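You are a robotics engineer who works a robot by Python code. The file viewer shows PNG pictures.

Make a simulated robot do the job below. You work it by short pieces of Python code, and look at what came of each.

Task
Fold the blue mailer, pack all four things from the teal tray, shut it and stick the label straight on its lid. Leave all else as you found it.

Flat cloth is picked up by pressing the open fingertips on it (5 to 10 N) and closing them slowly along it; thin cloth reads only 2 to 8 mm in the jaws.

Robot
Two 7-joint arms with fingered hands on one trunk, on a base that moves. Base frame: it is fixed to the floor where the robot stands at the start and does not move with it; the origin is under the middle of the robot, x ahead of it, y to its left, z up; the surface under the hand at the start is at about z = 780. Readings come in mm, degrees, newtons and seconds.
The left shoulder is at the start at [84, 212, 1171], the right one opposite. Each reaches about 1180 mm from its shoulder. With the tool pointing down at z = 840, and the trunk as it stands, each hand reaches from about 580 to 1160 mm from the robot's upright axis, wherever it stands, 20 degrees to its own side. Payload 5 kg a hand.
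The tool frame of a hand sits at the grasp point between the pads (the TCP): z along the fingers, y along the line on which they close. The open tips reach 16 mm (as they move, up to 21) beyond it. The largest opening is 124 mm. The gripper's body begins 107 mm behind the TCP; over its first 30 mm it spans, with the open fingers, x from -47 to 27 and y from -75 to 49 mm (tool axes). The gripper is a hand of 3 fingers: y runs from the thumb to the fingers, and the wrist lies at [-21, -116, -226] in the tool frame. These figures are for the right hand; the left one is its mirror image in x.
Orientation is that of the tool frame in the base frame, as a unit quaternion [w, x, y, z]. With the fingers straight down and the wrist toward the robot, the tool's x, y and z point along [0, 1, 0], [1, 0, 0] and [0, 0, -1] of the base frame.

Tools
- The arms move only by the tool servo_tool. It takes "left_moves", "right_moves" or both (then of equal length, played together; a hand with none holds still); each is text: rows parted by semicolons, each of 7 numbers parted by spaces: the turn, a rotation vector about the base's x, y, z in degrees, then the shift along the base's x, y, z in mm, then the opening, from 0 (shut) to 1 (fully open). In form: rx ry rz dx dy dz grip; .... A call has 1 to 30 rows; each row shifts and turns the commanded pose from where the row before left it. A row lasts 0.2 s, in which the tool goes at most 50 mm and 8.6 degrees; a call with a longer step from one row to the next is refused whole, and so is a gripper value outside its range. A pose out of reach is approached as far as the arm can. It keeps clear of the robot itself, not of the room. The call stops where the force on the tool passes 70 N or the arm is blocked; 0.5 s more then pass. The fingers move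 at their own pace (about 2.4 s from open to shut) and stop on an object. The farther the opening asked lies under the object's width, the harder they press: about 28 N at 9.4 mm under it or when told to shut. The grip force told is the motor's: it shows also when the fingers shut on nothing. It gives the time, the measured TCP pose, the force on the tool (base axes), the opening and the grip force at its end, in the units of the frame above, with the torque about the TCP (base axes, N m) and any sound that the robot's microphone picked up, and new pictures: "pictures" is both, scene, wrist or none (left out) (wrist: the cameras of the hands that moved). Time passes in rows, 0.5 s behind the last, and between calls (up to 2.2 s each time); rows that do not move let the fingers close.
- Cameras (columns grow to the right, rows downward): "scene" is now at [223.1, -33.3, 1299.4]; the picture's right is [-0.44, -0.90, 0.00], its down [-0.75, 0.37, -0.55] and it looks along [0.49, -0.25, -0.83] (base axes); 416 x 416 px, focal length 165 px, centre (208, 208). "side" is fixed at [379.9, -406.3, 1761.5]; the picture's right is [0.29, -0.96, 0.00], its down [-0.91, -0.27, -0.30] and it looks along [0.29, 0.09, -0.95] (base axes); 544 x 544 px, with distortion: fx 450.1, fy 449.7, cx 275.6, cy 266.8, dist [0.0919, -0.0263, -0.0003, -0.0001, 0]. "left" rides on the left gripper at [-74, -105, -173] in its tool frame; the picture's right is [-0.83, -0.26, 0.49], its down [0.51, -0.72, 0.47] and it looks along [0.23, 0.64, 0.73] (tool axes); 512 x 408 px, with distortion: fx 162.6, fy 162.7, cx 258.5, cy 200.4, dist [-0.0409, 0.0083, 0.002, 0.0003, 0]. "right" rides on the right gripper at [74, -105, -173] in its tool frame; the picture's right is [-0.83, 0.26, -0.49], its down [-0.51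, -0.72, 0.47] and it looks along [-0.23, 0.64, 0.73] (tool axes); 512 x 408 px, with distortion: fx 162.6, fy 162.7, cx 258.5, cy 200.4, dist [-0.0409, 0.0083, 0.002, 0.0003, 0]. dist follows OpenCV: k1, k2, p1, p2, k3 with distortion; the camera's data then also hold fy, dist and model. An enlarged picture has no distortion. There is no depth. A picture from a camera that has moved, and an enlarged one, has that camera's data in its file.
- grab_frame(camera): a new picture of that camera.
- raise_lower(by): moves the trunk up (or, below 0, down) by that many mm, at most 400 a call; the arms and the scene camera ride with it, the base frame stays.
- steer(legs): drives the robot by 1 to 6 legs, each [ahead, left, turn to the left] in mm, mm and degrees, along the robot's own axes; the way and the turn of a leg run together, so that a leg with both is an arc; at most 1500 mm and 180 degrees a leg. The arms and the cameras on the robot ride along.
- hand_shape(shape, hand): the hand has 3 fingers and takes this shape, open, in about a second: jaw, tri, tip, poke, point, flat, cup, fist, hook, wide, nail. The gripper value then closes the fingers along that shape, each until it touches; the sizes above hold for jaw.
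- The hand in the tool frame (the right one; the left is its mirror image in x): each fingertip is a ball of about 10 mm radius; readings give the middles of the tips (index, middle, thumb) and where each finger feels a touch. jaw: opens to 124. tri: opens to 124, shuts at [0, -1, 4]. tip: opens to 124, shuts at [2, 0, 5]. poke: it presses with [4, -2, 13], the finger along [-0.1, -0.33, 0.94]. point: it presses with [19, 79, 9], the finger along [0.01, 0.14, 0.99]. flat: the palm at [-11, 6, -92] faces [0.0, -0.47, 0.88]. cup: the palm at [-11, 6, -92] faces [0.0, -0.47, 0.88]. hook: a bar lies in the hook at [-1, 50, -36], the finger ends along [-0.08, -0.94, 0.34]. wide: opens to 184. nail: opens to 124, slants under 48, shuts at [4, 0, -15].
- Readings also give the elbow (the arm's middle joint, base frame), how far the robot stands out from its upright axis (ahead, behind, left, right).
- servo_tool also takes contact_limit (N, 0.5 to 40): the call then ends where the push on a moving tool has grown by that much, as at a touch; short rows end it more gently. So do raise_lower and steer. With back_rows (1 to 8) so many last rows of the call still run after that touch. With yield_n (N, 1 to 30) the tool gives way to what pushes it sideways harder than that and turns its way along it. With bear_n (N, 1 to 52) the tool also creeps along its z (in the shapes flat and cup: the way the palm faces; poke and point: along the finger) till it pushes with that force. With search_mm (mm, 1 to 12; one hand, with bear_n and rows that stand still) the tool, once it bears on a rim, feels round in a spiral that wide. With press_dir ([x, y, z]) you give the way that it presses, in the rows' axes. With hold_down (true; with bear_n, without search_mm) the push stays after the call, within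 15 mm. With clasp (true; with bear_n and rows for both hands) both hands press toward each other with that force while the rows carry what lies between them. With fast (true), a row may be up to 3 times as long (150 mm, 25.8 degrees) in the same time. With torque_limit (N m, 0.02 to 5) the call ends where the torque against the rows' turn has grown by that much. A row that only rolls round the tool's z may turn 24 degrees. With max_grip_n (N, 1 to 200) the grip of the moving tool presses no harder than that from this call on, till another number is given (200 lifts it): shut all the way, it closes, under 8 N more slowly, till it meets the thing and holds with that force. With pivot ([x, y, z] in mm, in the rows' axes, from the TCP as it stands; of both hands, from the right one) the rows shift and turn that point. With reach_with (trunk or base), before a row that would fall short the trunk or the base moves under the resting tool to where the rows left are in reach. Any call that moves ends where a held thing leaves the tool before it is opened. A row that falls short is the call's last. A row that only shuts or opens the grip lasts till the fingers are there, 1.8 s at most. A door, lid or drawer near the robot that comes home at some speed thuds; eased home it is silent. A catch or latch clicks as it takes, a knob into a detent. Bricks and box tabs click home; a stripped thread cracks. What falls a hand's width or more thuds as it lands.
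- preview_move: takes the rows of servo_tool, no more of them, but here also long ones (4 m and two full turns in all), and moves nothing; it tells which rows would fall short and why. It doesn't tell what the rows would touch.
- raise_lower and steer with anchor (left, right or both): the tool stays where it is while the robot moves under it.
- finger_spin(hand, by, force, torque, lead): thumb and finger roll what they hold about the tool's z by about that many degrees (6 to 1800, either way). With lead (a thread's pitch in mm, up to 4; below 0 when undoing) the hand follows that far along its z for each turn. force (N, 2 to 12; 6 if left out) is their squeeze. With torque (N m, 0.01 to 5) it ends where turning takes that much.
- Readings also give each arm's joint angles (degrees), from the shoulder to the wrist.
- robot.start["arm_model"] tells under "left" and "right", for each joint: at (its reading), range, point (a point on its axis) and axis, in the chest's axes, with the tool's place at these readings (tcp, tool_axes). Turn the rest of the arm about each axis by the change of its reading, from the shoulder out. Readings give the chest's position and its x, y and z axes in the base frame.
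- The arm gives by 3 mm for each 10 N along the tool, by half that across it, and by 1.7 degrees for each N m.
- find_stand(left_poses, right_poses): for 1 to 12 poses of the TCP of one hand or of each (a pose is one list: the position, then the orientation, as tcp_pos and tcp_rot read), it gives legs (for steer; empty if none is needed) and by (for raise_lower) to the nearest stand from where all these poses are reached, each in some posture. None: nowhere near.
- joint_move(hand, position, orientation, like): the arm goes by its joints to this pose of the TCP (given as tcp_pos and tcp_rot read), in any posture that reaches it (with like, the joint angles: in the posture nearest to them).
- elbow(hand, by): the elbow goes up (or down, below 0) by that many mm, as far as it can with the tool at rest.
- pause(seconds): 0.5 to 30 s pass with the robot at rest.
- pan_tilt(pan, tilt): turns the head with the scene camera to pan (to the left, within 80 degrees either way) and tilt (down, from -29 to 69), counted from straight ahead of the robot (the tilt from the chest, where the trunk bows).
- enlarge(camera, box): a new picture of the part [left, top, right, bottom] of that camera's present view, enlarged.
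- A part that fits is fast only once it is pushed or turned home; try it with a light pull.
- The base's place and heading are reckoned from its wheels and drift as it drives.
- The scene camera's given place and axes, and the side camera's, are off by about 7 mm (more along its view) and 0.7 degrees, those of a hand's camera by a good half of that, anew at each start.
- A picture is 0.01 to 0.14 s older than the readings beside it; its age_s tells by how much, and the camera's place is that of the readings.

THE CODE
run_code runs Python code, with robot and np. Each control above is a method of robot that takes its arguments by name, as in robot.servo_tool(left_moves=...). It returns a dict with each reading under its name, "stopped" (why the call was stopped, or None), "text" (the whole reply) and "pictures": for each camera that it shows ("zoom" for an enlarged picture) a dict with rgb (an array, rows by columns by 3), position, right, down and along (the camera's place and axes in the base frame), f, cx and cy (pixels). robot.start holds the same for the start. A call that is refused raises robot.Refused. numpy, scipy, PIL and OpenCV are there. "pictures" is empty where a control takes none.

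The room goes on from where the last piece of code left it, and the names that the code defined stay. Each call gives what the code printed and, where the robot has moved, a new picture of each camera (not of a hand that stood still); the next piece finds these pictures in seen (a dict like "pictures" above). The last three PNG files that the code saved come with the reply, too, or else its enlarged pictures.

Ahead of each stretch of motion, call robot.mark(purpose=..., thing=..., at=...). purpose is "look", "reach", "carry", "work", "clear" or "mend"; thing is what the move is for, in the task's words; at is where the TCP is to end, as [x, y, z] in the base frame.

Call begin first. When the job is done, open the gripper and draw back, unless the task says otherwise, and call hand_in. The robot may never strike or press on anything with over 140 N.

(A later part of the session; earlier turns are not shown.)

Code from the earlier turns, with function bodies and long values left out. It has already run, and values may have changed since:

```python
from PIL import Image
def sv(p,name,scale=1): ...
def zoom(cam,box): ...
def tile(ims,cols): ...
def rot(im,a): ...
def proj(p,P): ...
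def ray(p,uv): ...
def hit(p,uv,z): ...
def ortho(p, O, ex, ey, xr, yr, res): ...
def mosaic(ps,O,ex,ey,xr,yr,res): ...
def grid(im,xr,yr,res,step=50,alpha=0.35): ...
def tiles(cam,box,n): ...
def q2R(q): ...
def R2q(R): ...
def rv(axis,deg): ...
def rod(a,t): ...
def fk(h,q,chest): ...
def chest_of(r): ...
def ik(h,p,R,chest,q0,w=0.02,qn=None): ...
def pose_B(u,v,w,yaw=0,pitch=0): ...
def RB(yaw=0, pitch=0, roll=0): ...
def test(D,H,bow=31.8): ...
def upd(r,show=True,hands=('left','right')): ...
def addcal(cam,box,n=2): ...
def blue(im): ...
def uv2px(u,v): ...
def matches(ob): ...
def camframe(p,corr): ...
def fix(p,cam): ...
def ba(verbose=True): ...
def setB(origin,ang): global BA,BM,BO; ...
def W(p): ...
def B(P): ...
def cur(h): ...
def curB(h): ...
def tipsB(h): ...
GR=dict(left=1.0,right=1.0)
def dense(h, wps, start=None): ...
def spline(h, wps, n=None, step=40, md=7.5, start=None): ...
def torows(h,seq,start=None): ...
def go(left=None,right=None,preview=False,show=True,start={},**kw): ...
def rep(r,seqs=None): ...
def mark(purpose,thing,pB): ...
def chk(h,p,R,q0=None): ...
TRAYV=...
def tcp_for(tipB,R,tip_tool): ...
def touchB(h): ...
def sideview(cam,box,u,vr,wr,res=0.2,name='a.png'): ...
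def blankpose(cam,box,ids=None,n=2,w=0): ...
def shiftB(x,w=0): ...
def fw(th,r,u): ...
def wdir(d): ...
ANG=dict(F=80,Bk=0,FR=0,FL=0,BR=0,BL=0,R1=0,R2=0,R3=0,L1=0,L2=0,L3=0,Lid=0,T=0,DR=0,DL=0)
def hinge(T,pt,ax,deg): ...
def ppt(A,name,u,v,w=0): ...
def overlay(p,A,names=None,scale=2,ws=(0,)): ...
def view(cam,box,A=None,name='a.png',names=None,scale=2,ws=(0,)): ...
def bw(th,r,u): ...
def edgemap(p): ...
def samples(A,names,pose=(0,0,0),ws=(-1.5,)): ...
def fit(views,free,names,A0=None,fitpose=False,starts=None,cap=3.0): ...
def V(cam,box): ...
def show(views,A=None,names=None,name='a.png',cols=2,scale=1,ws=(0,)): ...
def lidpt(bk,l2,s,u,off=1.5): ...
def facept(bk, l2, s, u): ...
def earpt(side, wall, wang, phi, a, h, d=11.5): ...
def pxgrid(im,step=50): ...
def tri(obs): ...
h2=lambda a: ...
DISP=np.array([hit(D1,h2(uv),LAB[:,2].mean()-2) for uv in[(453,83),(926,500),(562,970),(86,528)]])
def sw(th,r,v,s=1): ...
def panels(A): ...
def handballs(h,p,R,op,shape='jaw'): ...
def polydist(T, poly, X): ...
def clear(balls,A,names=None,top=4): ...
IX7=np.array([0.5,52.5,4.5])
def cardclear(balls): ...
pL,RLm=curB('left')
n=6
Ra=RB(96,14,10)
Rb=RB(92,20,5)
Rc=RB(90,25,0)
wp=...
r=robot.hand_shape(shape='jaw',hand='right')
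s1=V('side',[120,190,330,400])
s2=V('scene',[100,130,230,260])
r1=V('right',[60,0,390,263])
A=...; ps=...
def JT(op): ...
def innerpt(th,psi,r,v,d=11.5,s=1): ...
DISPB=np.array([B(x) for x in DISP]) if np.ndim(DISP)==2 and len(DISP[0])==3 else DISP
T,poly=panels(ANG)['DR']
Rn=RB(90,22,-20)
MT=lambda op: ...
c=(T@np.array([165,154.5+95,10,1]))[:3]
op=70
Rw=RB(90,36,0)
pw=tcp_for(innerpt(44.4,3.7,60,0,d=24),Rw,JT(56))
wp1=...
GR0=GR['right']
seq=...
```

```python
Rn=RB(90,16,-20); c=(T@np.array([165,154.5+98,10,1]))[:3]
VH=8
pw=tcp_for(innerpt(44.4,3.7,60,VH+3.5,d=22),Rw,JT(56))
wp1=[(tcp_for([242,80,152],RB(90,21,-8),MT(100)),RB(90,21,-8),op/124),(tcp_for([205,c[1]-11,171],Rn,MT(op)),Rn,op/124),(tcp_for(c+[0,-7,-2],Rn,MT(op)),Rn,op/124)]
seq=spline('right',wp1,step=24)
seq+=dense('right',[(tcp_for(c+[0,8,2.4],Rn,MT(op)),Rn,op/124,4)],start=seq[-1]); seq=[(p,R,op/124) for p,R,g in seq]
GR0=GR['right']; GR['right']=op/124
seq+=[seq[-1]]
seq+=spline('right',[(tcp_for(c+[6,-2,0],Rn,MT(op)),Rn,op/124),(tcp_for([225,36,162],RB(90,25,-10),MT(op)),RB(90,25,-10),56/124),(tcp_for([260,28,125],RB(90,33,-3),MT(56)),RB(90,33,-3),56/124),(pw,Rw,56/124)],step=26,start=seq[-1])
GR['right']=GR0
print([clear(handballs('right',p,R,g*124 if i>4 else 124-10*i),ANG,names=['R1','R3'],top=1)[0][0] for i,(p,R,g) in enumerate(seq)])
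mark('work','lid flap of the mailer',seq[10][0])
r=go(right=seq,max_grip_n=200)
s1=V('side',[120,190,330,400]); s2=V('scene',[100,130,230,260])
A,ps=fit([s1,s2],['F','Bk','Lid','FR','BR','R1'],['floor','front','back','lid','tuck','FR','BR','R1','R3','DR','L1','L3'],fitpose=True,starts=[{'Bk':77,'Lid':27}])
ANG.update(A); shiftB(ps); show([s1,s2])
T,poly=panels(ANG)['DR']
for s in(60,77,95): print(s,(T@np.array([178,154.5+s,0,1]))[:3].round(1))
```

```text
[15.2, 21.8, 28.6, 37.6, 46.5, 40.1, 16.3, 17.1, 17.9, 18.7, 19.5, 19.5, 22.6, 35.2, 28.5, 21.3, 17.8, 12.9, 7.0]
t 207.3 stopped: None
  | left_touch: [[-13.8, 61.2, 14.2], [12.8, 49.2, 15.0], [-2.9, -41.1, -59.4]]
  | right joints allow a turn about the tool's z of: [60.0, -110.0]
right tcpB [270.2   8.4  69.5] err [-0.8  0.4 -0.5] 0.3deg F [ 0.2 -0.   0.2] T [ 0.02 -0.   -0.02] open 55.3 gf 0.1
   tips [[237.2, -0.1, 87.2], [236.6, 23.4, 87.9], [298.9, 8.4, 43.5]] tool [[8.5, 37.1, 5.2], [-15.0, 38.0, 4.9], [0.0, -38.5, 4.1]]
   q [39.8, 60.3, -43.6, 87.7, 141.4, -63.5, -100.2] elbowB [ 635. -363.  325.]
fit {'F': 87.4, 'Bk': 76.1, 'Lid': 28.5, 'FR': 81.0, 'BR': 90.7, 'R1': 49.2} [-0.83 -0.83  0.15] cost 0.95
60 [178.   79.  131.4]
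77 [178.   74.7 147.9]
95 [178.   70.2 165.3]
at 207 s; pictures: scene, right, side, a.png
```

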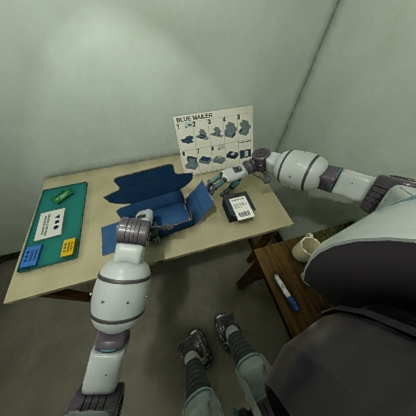

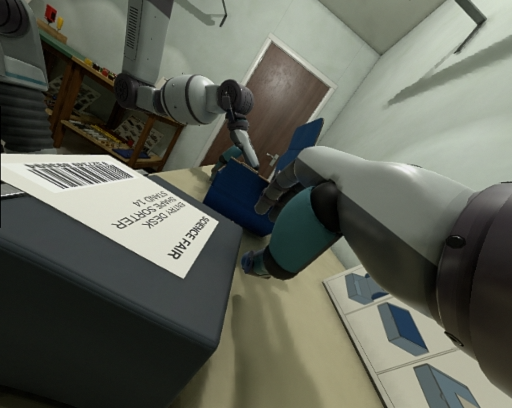

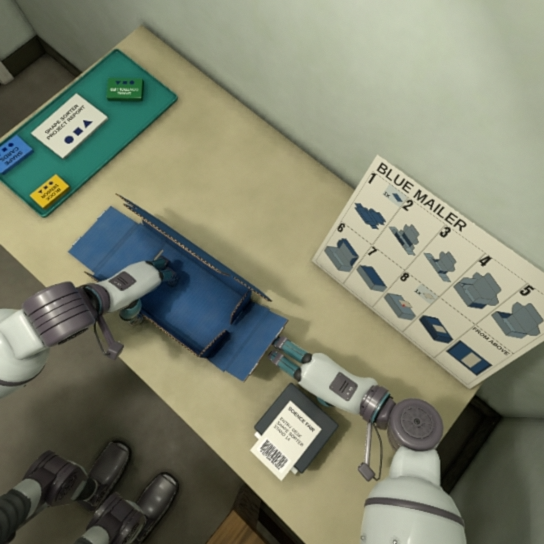

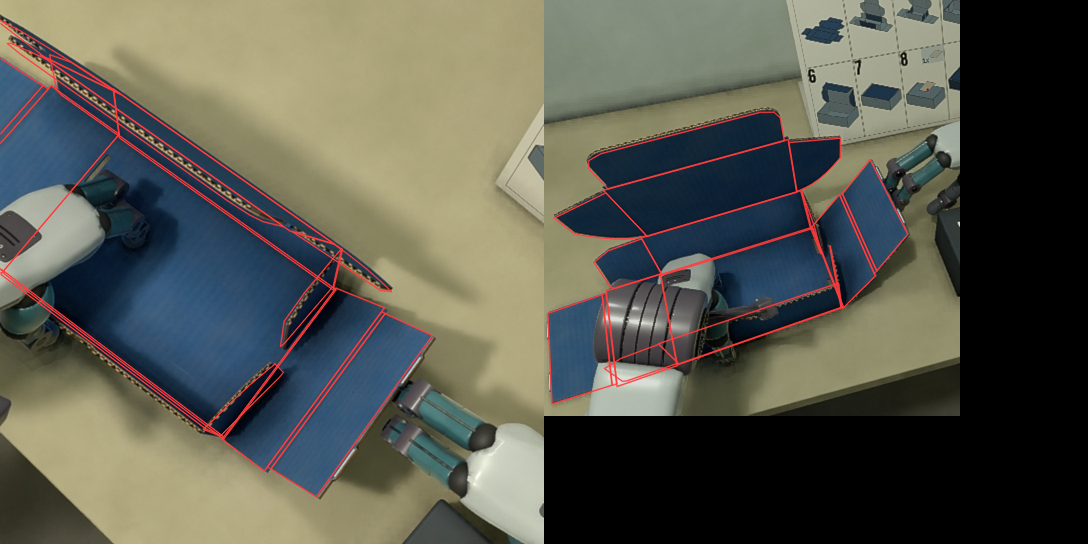

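```python
seq=[]; cfg=[]
for th in np.linspace(46,90,17):
    f=(th-46)/44; psi=4+10*f; R=RB(90,36-20*f,0); cfg.append((th,psi)); seq.append((tcp_for(innerpt(th,psi,59+3*f,VH+3.5,d=13-1.5*f),R,JT(56)),R,56/124))
for psi in np.linspace(14,82,13)[1:]:
    f=(psi-14)/68; R=RB(90,16+2*f,0); cfg.append((90.5,psi)); seq.append((tcp_for(innerpt(90.5,psi,62-7*f,VH+3.5),R,JT(56)),R,56/124))
pL,RLm=curB('left'); LB=handballs('left',pL,RLm,82)
for (th,psi),(p,R,g) in list(zip(cfg,seq))[::2]:
    A=dict(ANG); A['R1']=th; A['RP']=psi; b=handballs('right',p,R,56)
    print(round(th),round(psi),p.round(0),clear([x for x in b if x[0] in('index','middle')],A,['R3'],1),clear([x for x in b if x[0] not in('index','middle')],A,None,1),clear(b,A,['lid','DR','tuck'],1),round(min(np.linalg.norm(x[1]-y[1])-x[2]-y[2] for x in b for y in LB)))
go(right=seq,preview=True)
```

```text
46 4 [261.   8.  79.] [(-1.7, 'R3', 'index', 6)] [(67.4, 'R3', 'palm', 16)] [(71.3, 'DR', 'middle', 14)] 237
52 5 [251.   8.  91.] [(-0.8, 'R3', 'index', 6)] [(68.9, 'R3', 'palm', 16)] [(60.7, 'DR', 'middle', 14)] 225
57 6 [239.   8. 103.] [(0.1, 'R3', 'index', 6)] [(70.5, 'R3', 'palm', 16)] [(51.4, 'DR', 'middle', 14)] 213
62 8 [227.   8. 113.] [(0.9, 'R3', 'index', 7)] [(65.3, 'DR', 'palm', 16)] [(41.6, 'DR', 'middle', 11)] 200
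68 9 [213.   8. 122.] [(0.8, 'R3', 'index', 7)] [(54.9, 'DR', 'palm', 16)] [(33.2, 'DR', 'middle', 11)] 188
74 10 [199.   8. 129.] [(0.6, 'R3', 'index', 7)] [(47.3, 'DR', 'palm', 16)] [(29.7, 'DR', 'middle', 11)] 176
79 12 [184.   8. 135.] [(0.4, 'R3', 'index', 7)] [(43.4, 'DR', 'palm', 16)] [(28.2, 'DR', 'middle', 10)] 161
84 13 [169.   8. 139.] [(0.2, 'R3', 'index', 7)] [(40.7, 'DR', 'palm', 16)] [(26.2, 'DR', 'middle', 10)] 146
90 14 [153.   8. 141.] [(0.0, 'R3', 'index', 7)] [(34.0, 'tuck', 'palm', 16)] [(24.3, 'DR', 'middle', 10)] 131
90 25 [140.   8. 138.] [(0.0, 'R3', 'index', 7)] [(23.1, 'tuck', 'palm', 16)] [(21.6, 'tuck', 'middle', 8)] 117
90 37 [128.   8. 132.] [(0.0, 'R3', 'index', 7)] [(15.7, 'tuck', 'palm', 16)] [(15.7, 'tuck', 'palm', 32)] 105
90 48 [118.   8. 124.] [(0.0, 'R3', 'index', 7)] [(11.3, 'tuck', 'palm', 16)] [(11.3, 'tuck', 'palm', 32)] 94
90 59 [110.   8. 115.] [(0.0, 'R3', 'index', 7)] [(10.0, 'tuck', 'palm', 16)] [(10.0, 'tuck', 'palm', 32)] 86
90 71 [104.   8. 105.] [(0.0, 'R3', 'index', 7)] [(10.5, 'lid', 'palm', 16)] [(10.5, 'lid', 'palm', 32)] 80
90 82 [100.   8.  94.] [(0.0, 'R3', 'index', 7)] [(5.4, 'R1', 'thumb', 15)] [(11.5, 'DR', 'palm', 33)] 77
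29 rows; every row is in reach
right fingertips at the last pose, as now bent (base frame): [[533.0, -213.0, 882.0], [555.0, -220.0, 883.0], [516.0, -284.0, 860.0]]
at 207 s; pictures: scene, side
```

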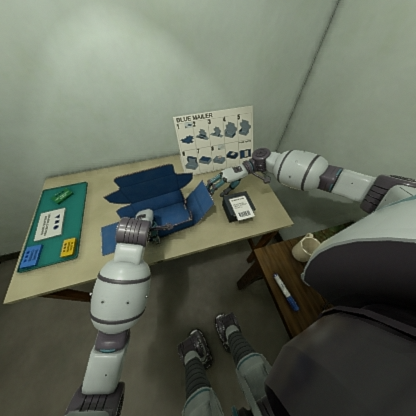

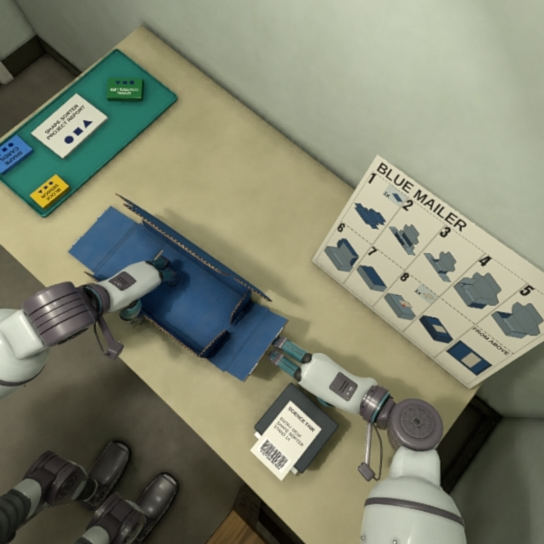

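```python
seq=[]
for th in np.linspace(46,90,17):
    f=(th-46)/44; psi=4+10*f; R=RB(90,36-20*f,-3*f); seq.append((tcp_for(innerpt(th,psi,59+3*f,VH+3.5-2*f,d=13-1.5*f),R,JT(56)),R,56/124))
for psi in np.linspace(14,60,9)[1:]:
    f=(psi-14)/68; R=RB(90,16+2*f,-3); seq.append((tcp_for(innerpt(90.5,psi,62-7*f,VH+1.5),R,JT(56)),R,56/124))
mark('work','right side wall of the mailer',seq[-1][0])
r=go(right=seq,contact_limit=10)
s1=V('side',[120,190,330,400]); s2=V('scene',[100,130,230,260]); l1=V('left',[270,30,490,205]); r1=V('right',[80,80,400,335])
A,ps=fit([s1,s2,l1,r1],['F','Bk','Lid','FR','BR','R1','RP'],['floor','front','back','lid','tuck','FR','BR','R1','R3','DR','L1','L3'],fitpose=True,starts=[{'R1':90,'RP':60,'FR':92,'BR':92},{'R1':96,'RP':50,'FR':100,'BR':100}])
show([s1,s2,l1,r1],A)
```

```text
t 215.7 stopped: None
  | left_touch: [[-12.4, 61.7, 13.9], [13.1, 49.2, 15.6], [-3.0, -41.0, -59.1]]
  | right_touch: [[14.3, 39.7, 15.3], -, -]
  | right joints allow a turn about the tool's z of: [190.0, -150.0]
right tcpB [109.    4.8 113.3] err [-0.8 -0.9 -1.2] 0.3deg F [ 0.8 -1.1  1.1] T [-0.04  0.06  0.05] open 55.8 gf 0.1
   tips [[71.0, -3.1, 119.2], [72.2, 20.7, 121.1], [144.6, 4.9, 97.9]] tool [[8.4, 38.0, 5.3], [-15.5, 37.5, 4.4], [0.0, -38.5, 4.1]]
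   q [56.8, 56.0, -58.8, 107.8, 104.1, -46.4, -59.1] elbowB [ 604. -288.  337.]
fit {'F': 86.3, 'Bk': 76.5, 'Lid': 28.2, 'FR': 84.8, 'BR': 86.2, 'R1': 89.1, 'RP': 65.7} [-0.82  0.39 -0.28] cost 1.27
at 216 s; pictures: scene, right, side, a.png
```

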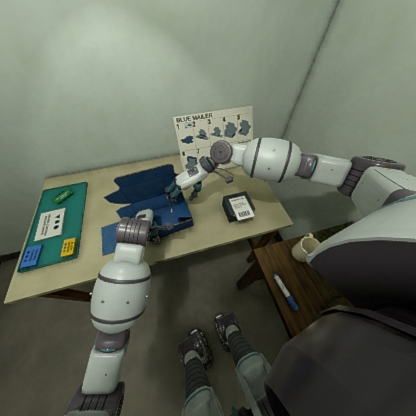

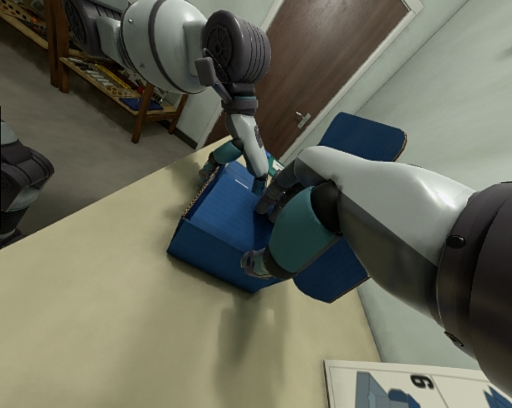

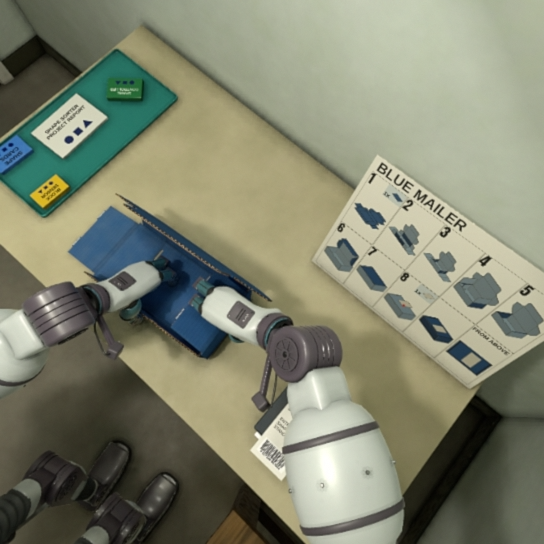

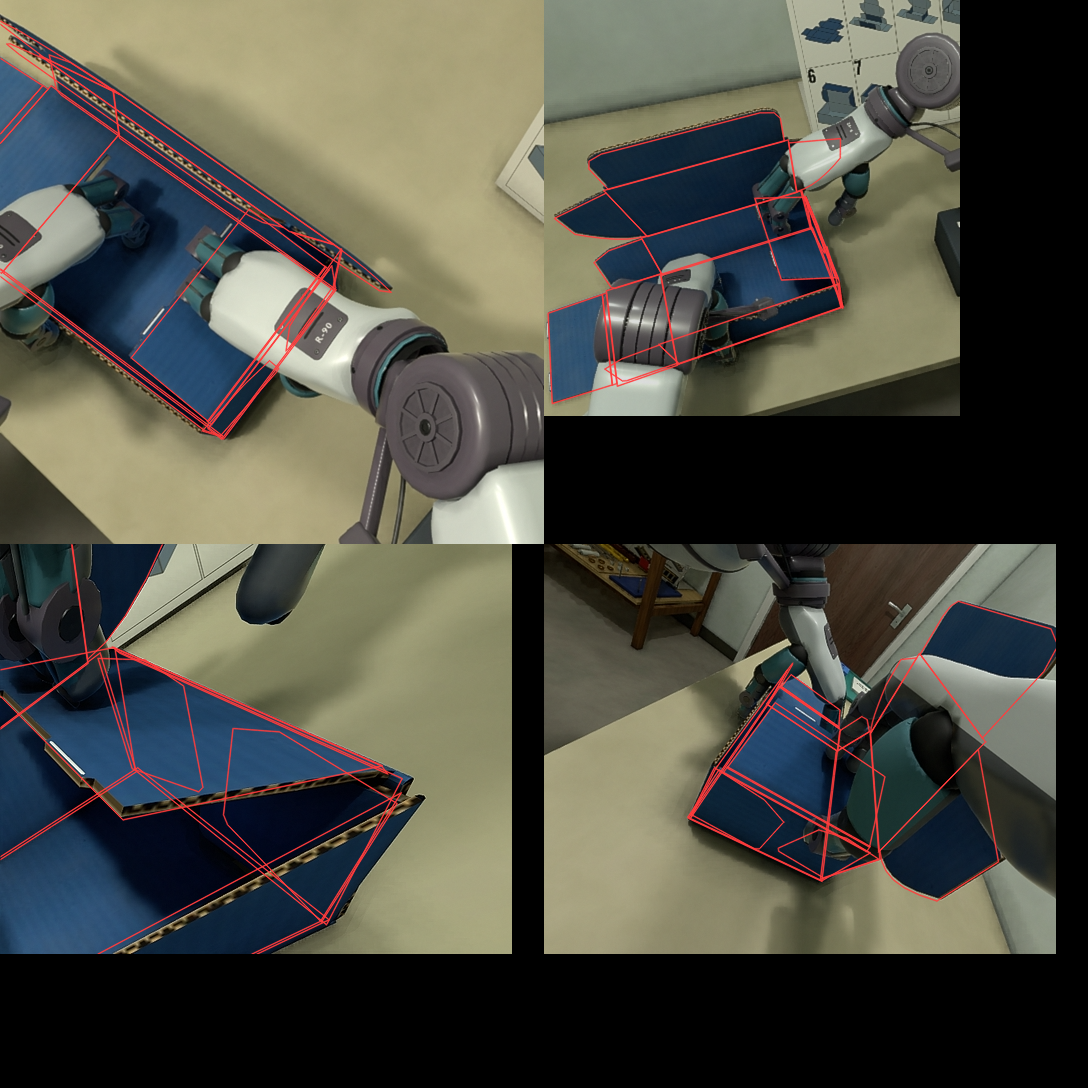

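```python
ANG.update({k:A[k] for k in('F','Bk','Lid','R1','RP')}); ANG['FR']=ANG['BR']=90; shiftB(ps)
def bright(p,g=0.5): 
    q=dict(p); q['rgb']=(255*(p['rgb']/255.)**g).astype(np.uint8); return q
def rollpose(psi,pit,r,th=90,v=None,uth=132.0,rol=-2,opmax=56):
    f=innerpt(th,psi,r,VH+1.5 if v is None else v); op=min(opmax,(uth-f[0])/np.cos(np.radians(pit))-20)
    R=RB(90,pit,rol); return tcp_for(f,R,JT(op)),R,op/124
PS=[70,80,90,100,110,120,130,140,150]
pits=np.interp(PS,[60,90,105,120,135,150,165,180],[17.5,19,17,13,9,5,2,0])
seq=[rollpose(psi,pit,np.interp(psi,[60,100,150],[57,54,55])) for psi,pit in zip(PS,pits)]
print([(p.round(0).tolist(),round(g*124,1)) for p,R,g in seq])
# keep the opening steps at 3.2 mm or more
gs=[]; g0=56
for p,R,g in seq:
    if g0-g*124>=3.2: g0=g*124
    gs.append(g0/124)
seq=[(p,R,g) for (p,R,_),g in zip(seq,gs)]; print(np.round(np.array(gs)*124,1))
Image.fromarray(bright(l1)['rgb']).resize((1024,820)).save('b.png')
```

```text
[([101.0, 6.0, 107.0], np.float64(47.7)), ([99.0, 6.0, 97.0], np.float64(52.3)), ([98.0, 6.0, 86.0], np.float64(55.1)), ([98.0, 6.0, 77.0], np.float64(55.3)), ([97.0, 6.0, 68.0], np.float64(54.5)), ([98.0, 6.0, 60.0], np.float64(51.9)), ([100.0, 6.0, 53.0], np.float64(47.8)), ([102.0, 6.0, 46.0], np.float64(42.2)), ([105.0, 6.0, 40.0], np.float64(35.5))]
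[47.7 47.7 47.7 47.7 47.7 47.7 47.7 42.2 35.5]
at 216 s; pictures: b.png
```

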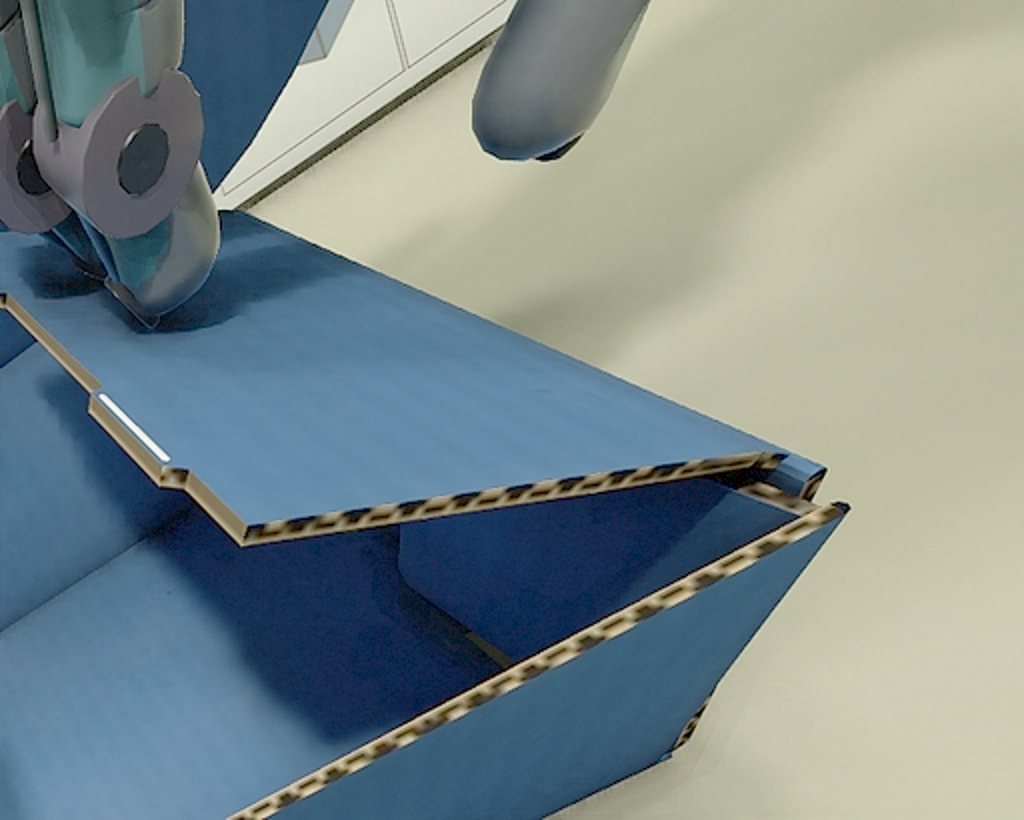

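```python
def rollpose(psi,pit,r,op,th=90,v=None,rol=-2):
    f=innerpt(th,psi,r,VH+1.5 if v is None else v); R=RB(90,pit,rol); return tcp_for(f,R,JT(op)),R,op/124
PS=[72,81,90,100,110,120,130,140,150]; OPS=[56,56,56,56,56,52,48,42.5,36]
pits=np.interp(PS,[60,90,105,120,135,150,165,180],[17.5,20,18,13,9,5,2,0])
seq=[rollpose(psi,pit,np.interp(psi,[60,100,150],[57,54,55]),op) for psi,pit,op in zip(PS,pits,OPS)]
print([(p+R@np.array([0,-g*62-10.5,4])).round(1).tolist() for p,R,g in seq])
mark('work','right inner wall of the mailer',seq[-1][0])
r=go(right=seq+[seq[-1]],contact_limit=14,max_grip_n=14)
s1=V('side',[150,260,290,400]); s2=V('scene',[130,165,220,255]); l1=V('left',[270,30,490,205]); r1=V('right',[80,80,400,335])
A,ps=fit([s1,s2,l1,r1],['F','Bk','Lid','R1','RP'],['floor','front','back','lid','tuck','R1','R3','DR'],fitpose=True,starts=[{'R1':90,'RP':150},{'R1':85,'RP':140}])
show([bright(x,0.7) for x in (s1,s2,l1,r1)],A)
```

```text
[[139.5, 6.0, 87.6], [135.7, 6.0, 78.1], [133.2, 6.0, 68.3], [133.0, 6.0, 60.1], [133.9, 6.0, 52.9], [132.8, 6.0, 48.2], [132.9, 6.0, 42.7], [132.9, 6.0, 37.8], [133.1, 6.0, 33.5]]
t 218.9 stopped: stopped in row 8 (right hand): the force on the tool changed by as much as was asked; the commanded pose now lies on the row's line, as far along as the tool got
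  | left_touch: [[-13.1, 62.8, 14.1], [13.3, 48.6, 15.0], [-4.3, -39.4, -60.5]]
  | right_touch: [[9.8, 31.2, 12.6], [-8.7, 33.4, 15.6], [1.1, -27.3, 5.7]]
  | right joints allow a turn about the tool's z of: [190.0, -160.0]
  | stopped in row 8 (right hand): the force on the tool changed by as much as was asked; the commanded pose now lies on the row's line, as far along as the tool got
right tcpB [98.1  8.5 66.5] err [-7.   2.6 26.5] 8.8deg F [ 0.9 -1.2  2.3] T [-0.   0.1  0. ] open 52.7 gf 5.1
   tips [[64.3, -0.1, 69.2], [63.3, 23.8, 71.4], [132.5, 8.3, 55.3]] tool [[8.8, 33.5, 5.1], [-15.2, 35.0, 4.2], [0.3, -36.1, 2.7]]
   q [57.5, 52.6, -62.1, 104.6, 98.8, -46.7, -56.8] elbowB [ 588. -270.  320.]
fit {'F': 86.4, 'Bk': 78.0, 'Lid': 27.1, 'R1': 88.0, 'RP': 141.4} [ 1.17 -0.2   0.31] cost 1.28
at 219 s; pictures: scene, right, side, a.png
```

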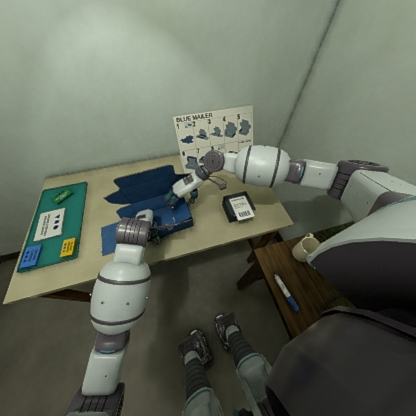

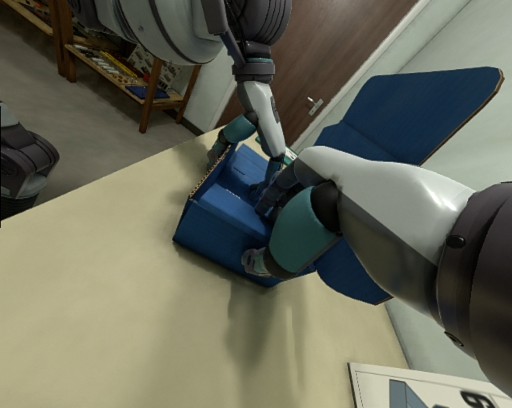

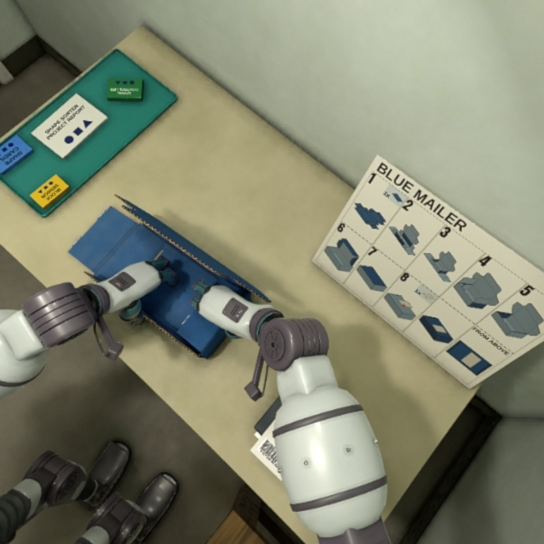

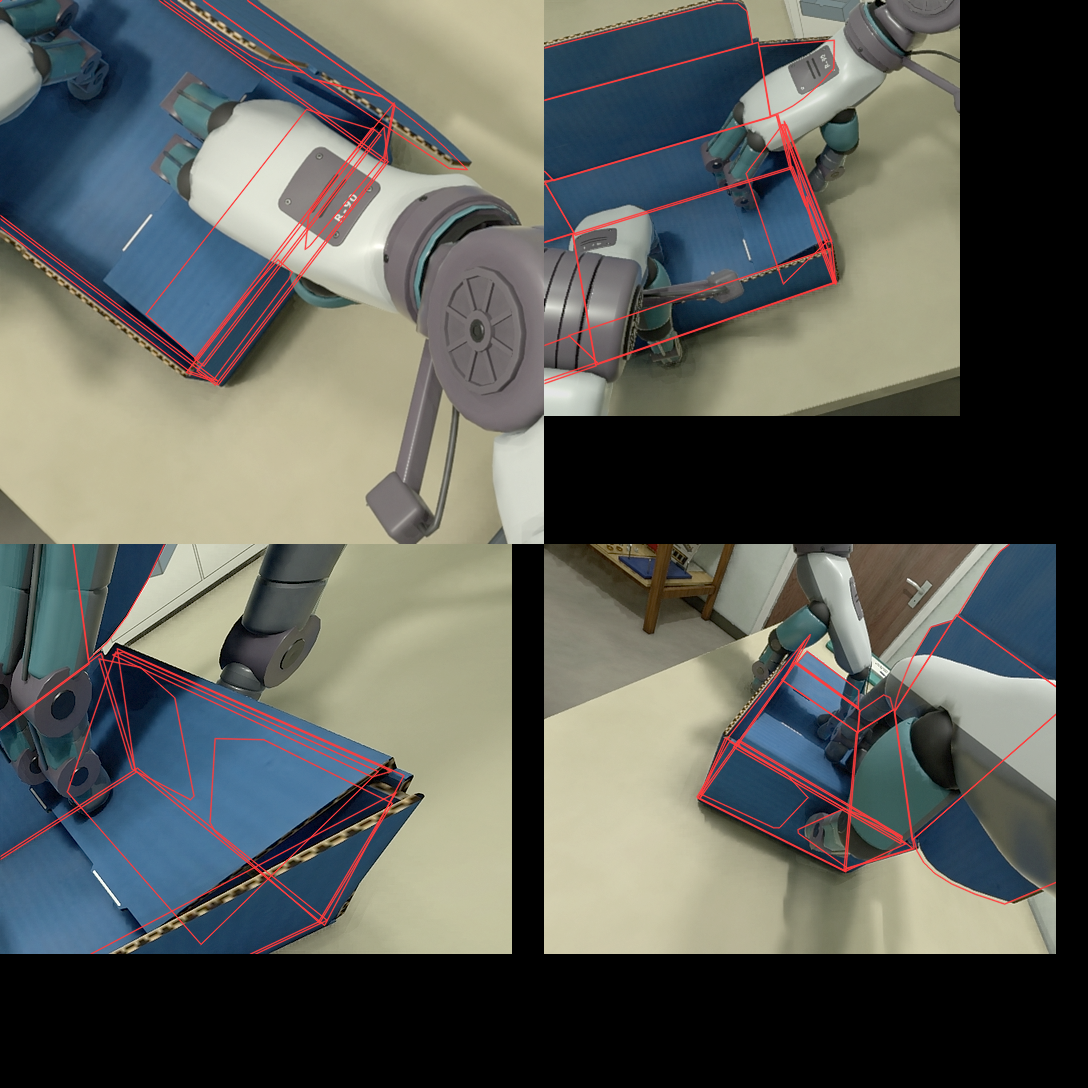

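```python
l2=V('left',[405,105,465,153]); l3=V('left',[290,55,370,119]); s3=V('side',[225,285,275,335]); r2=V('right',[160,180,260,260])
A=dict(ANG); A.pop('RP'); A['R2']=35; A['R3']=80
A,ps=fit([s1,s2,l1,r1],['F','Bk','Lid','R1','R2','R3'],['floor','front','back','lid','tuck','R1','R3','DR'],A0=A,fitpose=True,starts=[{'R1':90,'R2':35,'R3':80},{'R1':90,'R2':58,'R3':58}])
Image.fromarray(tile([bright(x,0.6)['rgb'] for x in (l2,l3,s3,r2)],2)).save('b.png')
show([bright(x,0.6) for x in (l2,l3,s3,r2)],A)
```

```text
fit {'F': 86.6, 'Bk': 77.3, 'Lid': 27.9, 'R1': 89.6, 'R2': 28.2, 'R3': 82.9} [ 1.09 -0.58  0.43] cost 1.22
at 219 s; pictures: b.png, a.png
```

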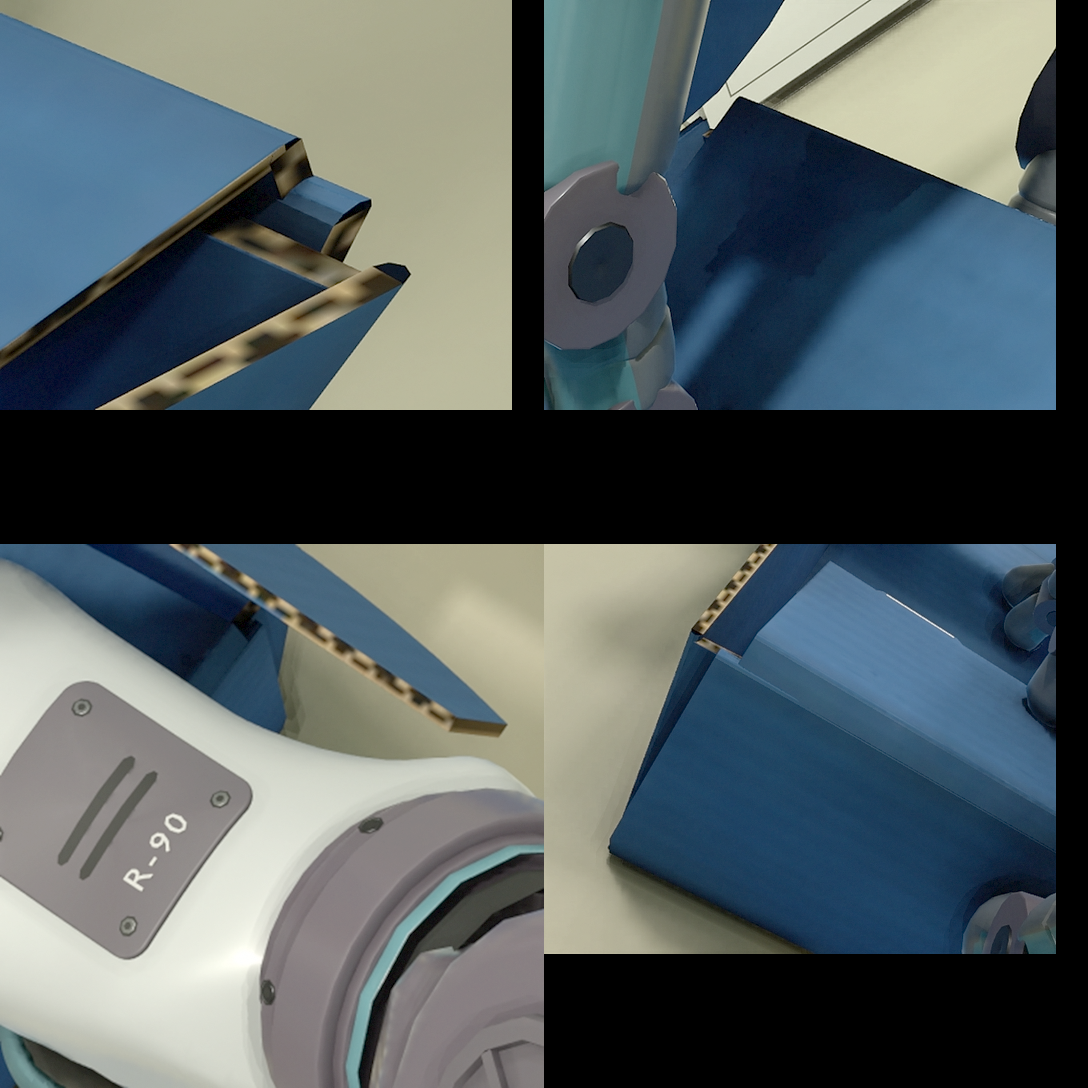

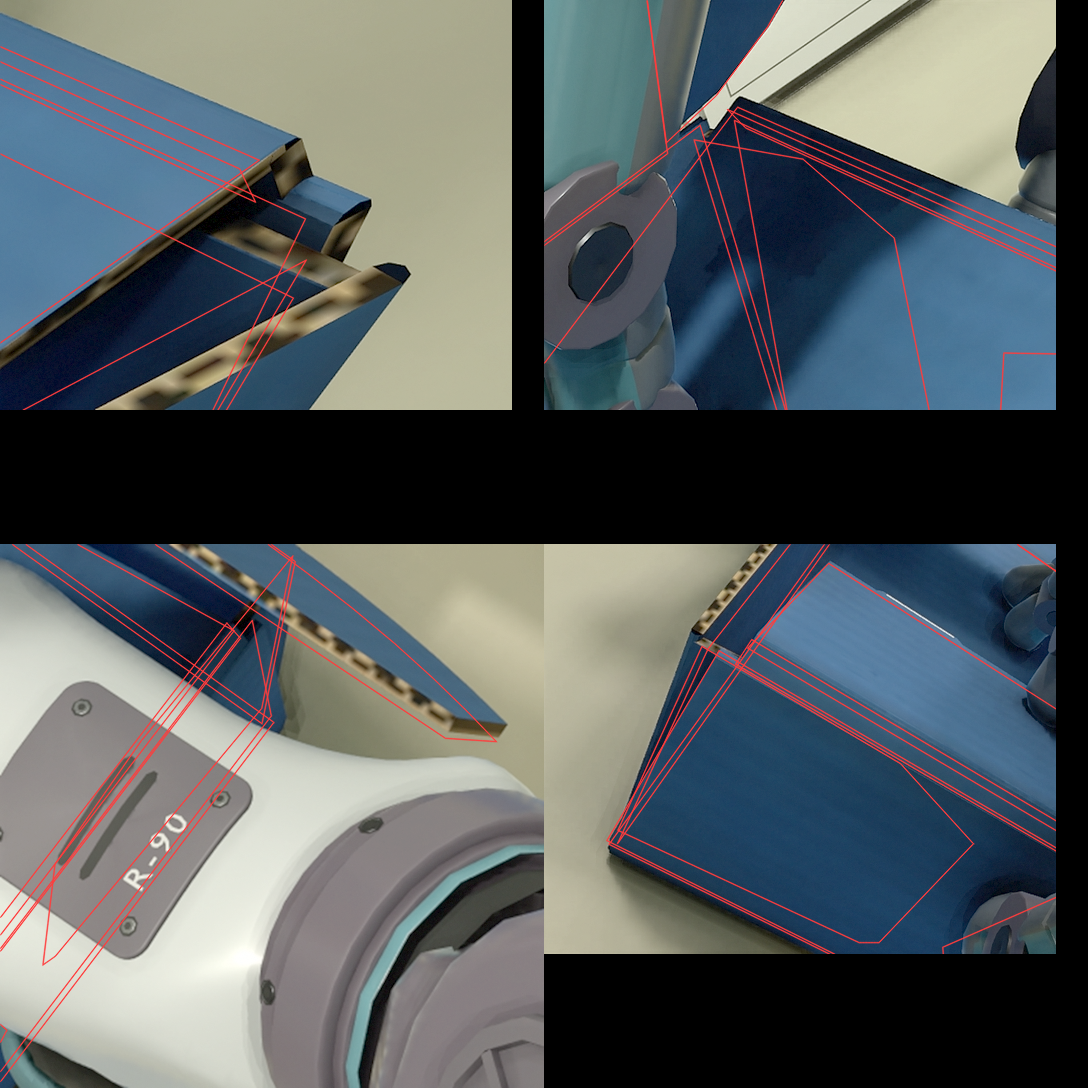

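```python
ANG.pop('RP',None); ANG.update({k:A[k] for k in('F','Bk','Lid','R1','R2','R3')}); shiftB(ps)
_hb=handballs
def handballs(h,p,R,op,shape='jaw'):
    if shape!='wide' or op<=124: return _hb(h,p,R,op,'jaw' if shape=='wide' else shape)
    f=(op-124)/60; mx=1 if h=='right' else -1; L=[]
    def chain(name,pts,n=4):
        for (a,ra),(b,rb) in zip(pts[:-1],pts[1:]):
            for s in np.linspace(0,1,n): L.append((name,np.array(a)*(1-s)+np.array(b)*s,ra*(1-s)+rb*s))
    for nm,x in(('index',9),('middle',-16)): chain(nm,[((x,40,-92),13),((x,68+22*f,-40-21*f),12),((x,72+30*f,4-24*f),10)])
    chain('thumb',[((0,-42,-112),15),((0,-49-11*f,-85-5*f),21),((0,-62-18*f,-55-13*f),16),((0,-75-23*f,-14-24*f),12),((0,-72-30*f,3-23*f),10)])
    return [(n,p+R@(c*np.array([mx,1,1])),r) for n,c,r in L]+[b for b in _hb(h,p,R,124) if b[0] in('palm','wrist','cam')]
pL,RLm=curB('left'); print(pL)
for rol in(40,-40): print(rol,RB(0,0,rol)[:,2].round(2))
A2=dict(ANG); A2['F']=78
RW=RB(0,0,-42) if RB(0,0,-42)[0,2]>0 else RB(0,0,42)
for tip in([-160,0,52],[-175,0,68],[-195,0,90],[-215,0,105]):
    p=tcp_for(tip,RW,[3,0,-20]); print(tip,p.round(),clear(handballs('left',p,RW,184,'wide'),A2,top=5))
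print([ (k,type(v)) for k,v in TRAYV.items()] if isinstance(TRAYV,dict) else len(TRAYV))
```

```text
[-53.12511983 -46.64343116  16.21353412]
40 [-0.64  0.   -0.77]
-40 [ 0.64  0.   -0.77]
[-160, 0, 52] [-144.    0.   39.] [(-7.1, 'BL', 'index', 6), (-7.1, 'FL', 'thumb', 27), (-6.9, 'BL', 'middle', 13), (13.5, 'DL', 'index', 3), (23.3, 'back', 'index', 7)]
[-175, 0, 68] [-159.    0.   55.] [(-0.3, 'BL', 'middle', 15), (-0.2, 'FL', 'thumb', 31), (0.0, 'BL', 'index', 7), (16.8, 'DL', 'index', 5), (37.3, 'back', 'index', 7)]
[-195, 0, 90] [-179.    0.   77.] [(19.1, 'BL', 'middle', 15), (22.3, 'DL', 'index', 7), (22.9, 'FL', 'thumb', 31), (25.1, 'BL', 'index', 7), (44.6, 'DL', 'middle', 15)]
[-215, 0, 105] [-199.    0.   92.] [(31.9, 'DL', 'index', 7), (42.1, 'BL', 'middle', 15), (44.6, 'FL', 'thumb', 31), (46.9, 'BL', 'index', 7), (53.7, 'DL', 'middle', 15)]
6
at 219 s; pictures: none, as the robot has not moved
```

```python
st={'left':(pL-[0,0,15],RLm)}
g0=GR['left']
pE=np.array([-203,0,98.])
Ls=spline('left',[(pL+[0,-1,24],RLm,g0),((-55,-50,75),RB(0,-3,-2),0.85),((-85,-42,108),RB(0,-2,-12),1.0),((-160,-22,112),RB(0,0,-32),1.0),(pE,RW,1.0)],n=13,start=st['left'])
pR,RRm=curB('right')
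Rs=[(pR+[0,0,1.5],RRm,52/124),(pR+[0,0,3],RRm,52/124)]
for p,R,g in Ls: print(p.round(0),round(g,2),clear(handballs('left',p,R,g*124),A2,top=2))
mark('reach','front and back walls of the mailer',pE)
r=go(left=Ls,right=Rs,start=st,max_grip_n=14)
r=robot.hand_shape(shape='wide',hand='left'); upd(r,False); GR['left']=1.0; rep(r)
s1=V('side',[60,170,310,420]); s2=V('scene',[80,130,220,270]); l1=V('left',[150,20,450,259]); r1=V('right',[80,40,400,295])
A,ps=fit([s1,s2,l1,r1],['F','Bk','Lid','R1','R2','R3'],['floor','front','back','lid','tuck','R1','R3','DR','DL','L1','L3','FL','BL'],fitpose=True,starts=[{'F':78},{'F':84}])
show([bright(x,0.7) for x in (s1,s2,l1,r1)],A)
```

```text
[-53. -47.  23.] 0.67 [(-10.5, 'front', 'thumb', 23), (7.5, 'floor', 'middle', 15)]
[-53. -48.  46.] 0.85 [(3.4, 'front', 'thumb', 26), (29.1, 'floor', 'middle', 15)]
[-54. -50.  69.] 0.85 [(9.2, 'front', 'thumb', 30), (50.3, 'floor', 'middle', 15)]
[-59. -49.  87.] 1.0 [(20.4, 'front', 'thumb', 31), (44.6, 'lid', 'index', 3)]
[-74. -45. 103.] 1.0 [(26.4, 'front', 'thumb', 31), (36.8, 'lid', 'index', 3)]
[-88. -41. 108.] 1.0 [(28.3, 'front', 'thumb', 31), (31.5, 'lid', 'index', 3)]
[-103.  -38.  110.] 1.0 [(27.5, 'front', 'thumb', 31), (27.9, 'lid', 'index', 3)]
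[-118.  -34.  111.] 1.0 [(24.3, 'DL', 'index', 3), (26.4, 'lid', 'index', 3)]
[-134.  -30.  112.] 1.0 [(20.6, 'DL', 'index', 3), (23.4, 'DL', 'middle', 11)]
[-150.  -25.  112.] 1.0 [(16.2, 'DL', 'index', 3), (19.6, 'DL', 'middle', 11)]
[-167.  -19.  111.] 1.0 [(10.9, 'DL', 'index', 3), (21.2, 'DL', 'middle', 13)]
[-185.  -10.  106.] 1.0 [(10.7, 'DL', 'index', 5), (28.1, 'FL', 'thumb', 31)]
[-203.    0.   98.] 1.0 [(22.5, 'DL', 'index', 7), (27.1, 'BL', 'middle', 15)]
t 222.2 stopped: None
  | right_touch: [[10.1, 31.1, 12.3], [-10.6, 31.8, 15.3], [0.5, -26.4, 5.1]]
  | left joints allow a turn about the tool's z of: [190.0, -140.0]
  | right joints allow a turn about the tool's z of: [140.0, -160.0]
left tcpB [-203.   -3.  101.] err [ 0. -3.  3.] 3.2deg F [-0.5 -0.1 -0.3] T [0.02 0.01 0.02] open 124.1 gf 0.0
   tips [[-190.8, 67.7, 100.8], [-209.5, 67.8, 84.0], [-204.7, -76.3, 102.4]] tool [[-9.1, 71.1, 4.3], [16.0, 71.2, 4.4], [0.5, -73.3, 1.9]]
   q [19.5, 15.0, 8.7, 112.4, 54.7, -81.1, 12.9] elbowB [-314. -511.   92.]
right tcpB [97.6 10.5 69.9] err [0.5 2.2 0.4] 0.3deg F [0.4 0.7 1.6] T [0.03 0.04 0.02] open 51.1 gf 0.1
   tips [[64.4, 2.9, 73.4], [63.9, 26.0, 76.1], [130.5, 10.0, 59.2]] tool [[8.0, 33.0, 4.1], [-15.1, 34.3, 2.5], [0.3, -34.5, 2.7]]
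   q [57.8, 52.6, -62.2, 104.9, 98.3, -47.0, -56.0] elbowB [ 582. -275.  324.]
t 223.1 stopped: None
  | right_touch: [[10.8, 31.0, 13.7], -, [0.7, -25.9, 5.5]]
left tcpB [-202.9   -2.8  100.8]  F [-1.   0.2  1. ] T [ 0.02 -0.03 -0.02] open 181.3 gf 0.0
   tips [[-204.6, 98.0, 115.4], [-221.7, 96.7, 97.9], [-218.8, -104.3, 119.7]] tool [[-8.8, 99.9, -17.7], [15.6, 98.8, -16.0], [-0.5, -102.7, -18.8]]
   q [19.5, 15.0, 8.7, 112.5, 54.6, -81.1, 13.0] elbowB [-314. -511.   92.]
right tcpB [97.4 10.4 69.8]  F [ 1.  -0.2  2.4] T [-0.02  0.08  0.02] open 50.9 gf 0.1
   tips [[64.6, 3.5, 72.6], [61.5, 26.2, 74.8], [130.8, 9.8, 59.1]] tool [[7.4, 32.5, 4.8], [-15.3, 36.2, 4.2], [0.5, -35.0, 2.5]]
   q [57.8, 52.6, -62.1, 104.9, 98.5, -46.9, -56.2] elbowB [ 584. -277.  323.]
fit {'F': 78.6, 'Bk': 78.0, 'Lid': 27.6, 'R1': 90.8, 'R2': 26.5, 'R3': 84.1} [-1.38  2.91 -0.29] cost 1.11
at 223 s; pictures: scene, left, side, a.png
```

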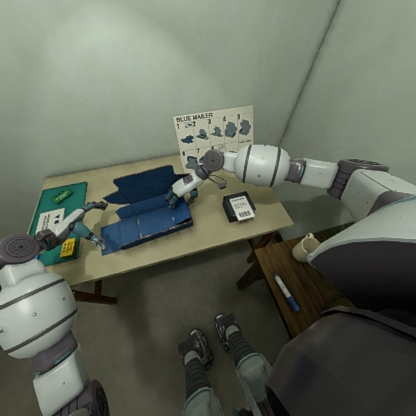

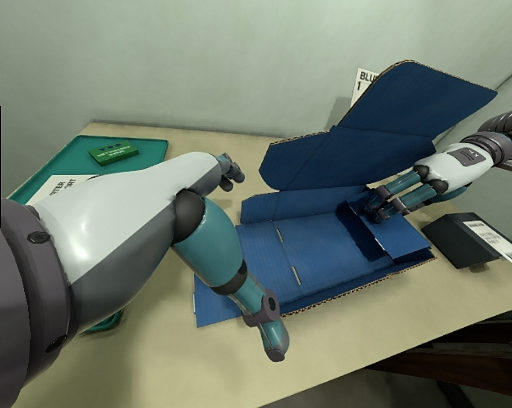

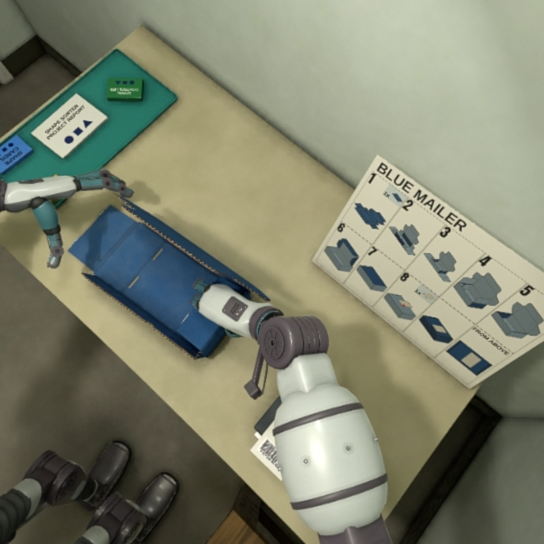

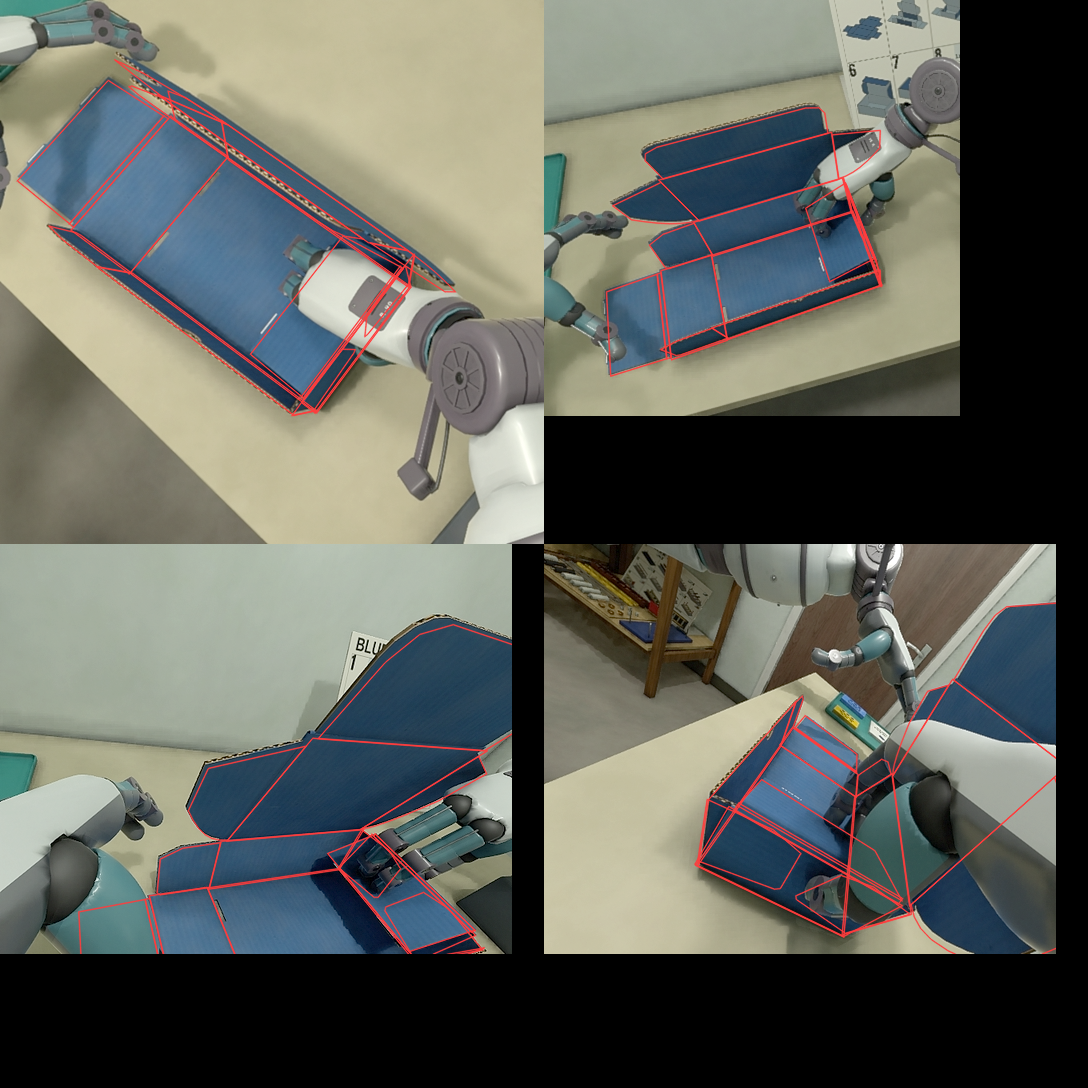

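```python
ANG.update({k:A[k] for k in('F','Bk','Lid','R1','R2','R3')}); shiftB(ps)
l0=V('left',[325,175,435,263])
WT=np.array([2,-1.6,-18.])
p1=tcp_for([-182,0,76],RW,WT); p2=tcp_for([-158,0,53],RW,WT)
seq=dense('left',[(p1,RW,1.0,14),(p2,RW,1.0,6)])
mark('reach','front and back walls of the mailer',p2)
r=go(left=seq,contact_limit=5)
print(touchB('left'))
s1=V('side',[60,170,310,420]); l1=V('left',[325,175,435,263])
show([bright(x,0.5) for x in (l0,s1)],ANG,names=['FR','BR','R3','FL','BL'])
```

```text
t 226.4 stopped: stopped in row 8 (left hand): the force on the tool changed by as much as was asked; the commanded pose now lies on the row's line, as far along as the tool got
  | left_touch: [-, -, [1.9, -94.3, -14.5]]
  | right_touch: [-, [-8.9, 31.8, 14.5], [0.4, -25.8, 5.4]]
  | left joints allow a turn about the tool's z of: [190.0, -80.0]
  | stopped in row 8 (left hand): the force on the tool changed by as much as was asked; the commanded pose now lies on the row's line, as far along as the tool got
left tcpB [-162.2    1.7   57.1] err [-17.7   0.1  16.2] 0.4deg F [ 0.3 -0.3  1.2] T [-0.07 -0.   -0.05] open 183.5 gf 0.0
   tips [[-168.9, 103.1, 76.9], [-185.4, 103.4, 59.8], [-176.1, -100.8, 72.1]] tool [[-8.4, 101.2, -19.9], [15.3, 101.6, -18.3], [0.5, -102.6, -19.7]]
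   q [16.7, 13.9, 3.5, 110.6, 51.6, -71.7, 12.2] elbowB [-295. -535.   89.]
[array([-173.7,  -92.5,   67.3])]
at 226 s; pictures: scene, left, side, a.png
```

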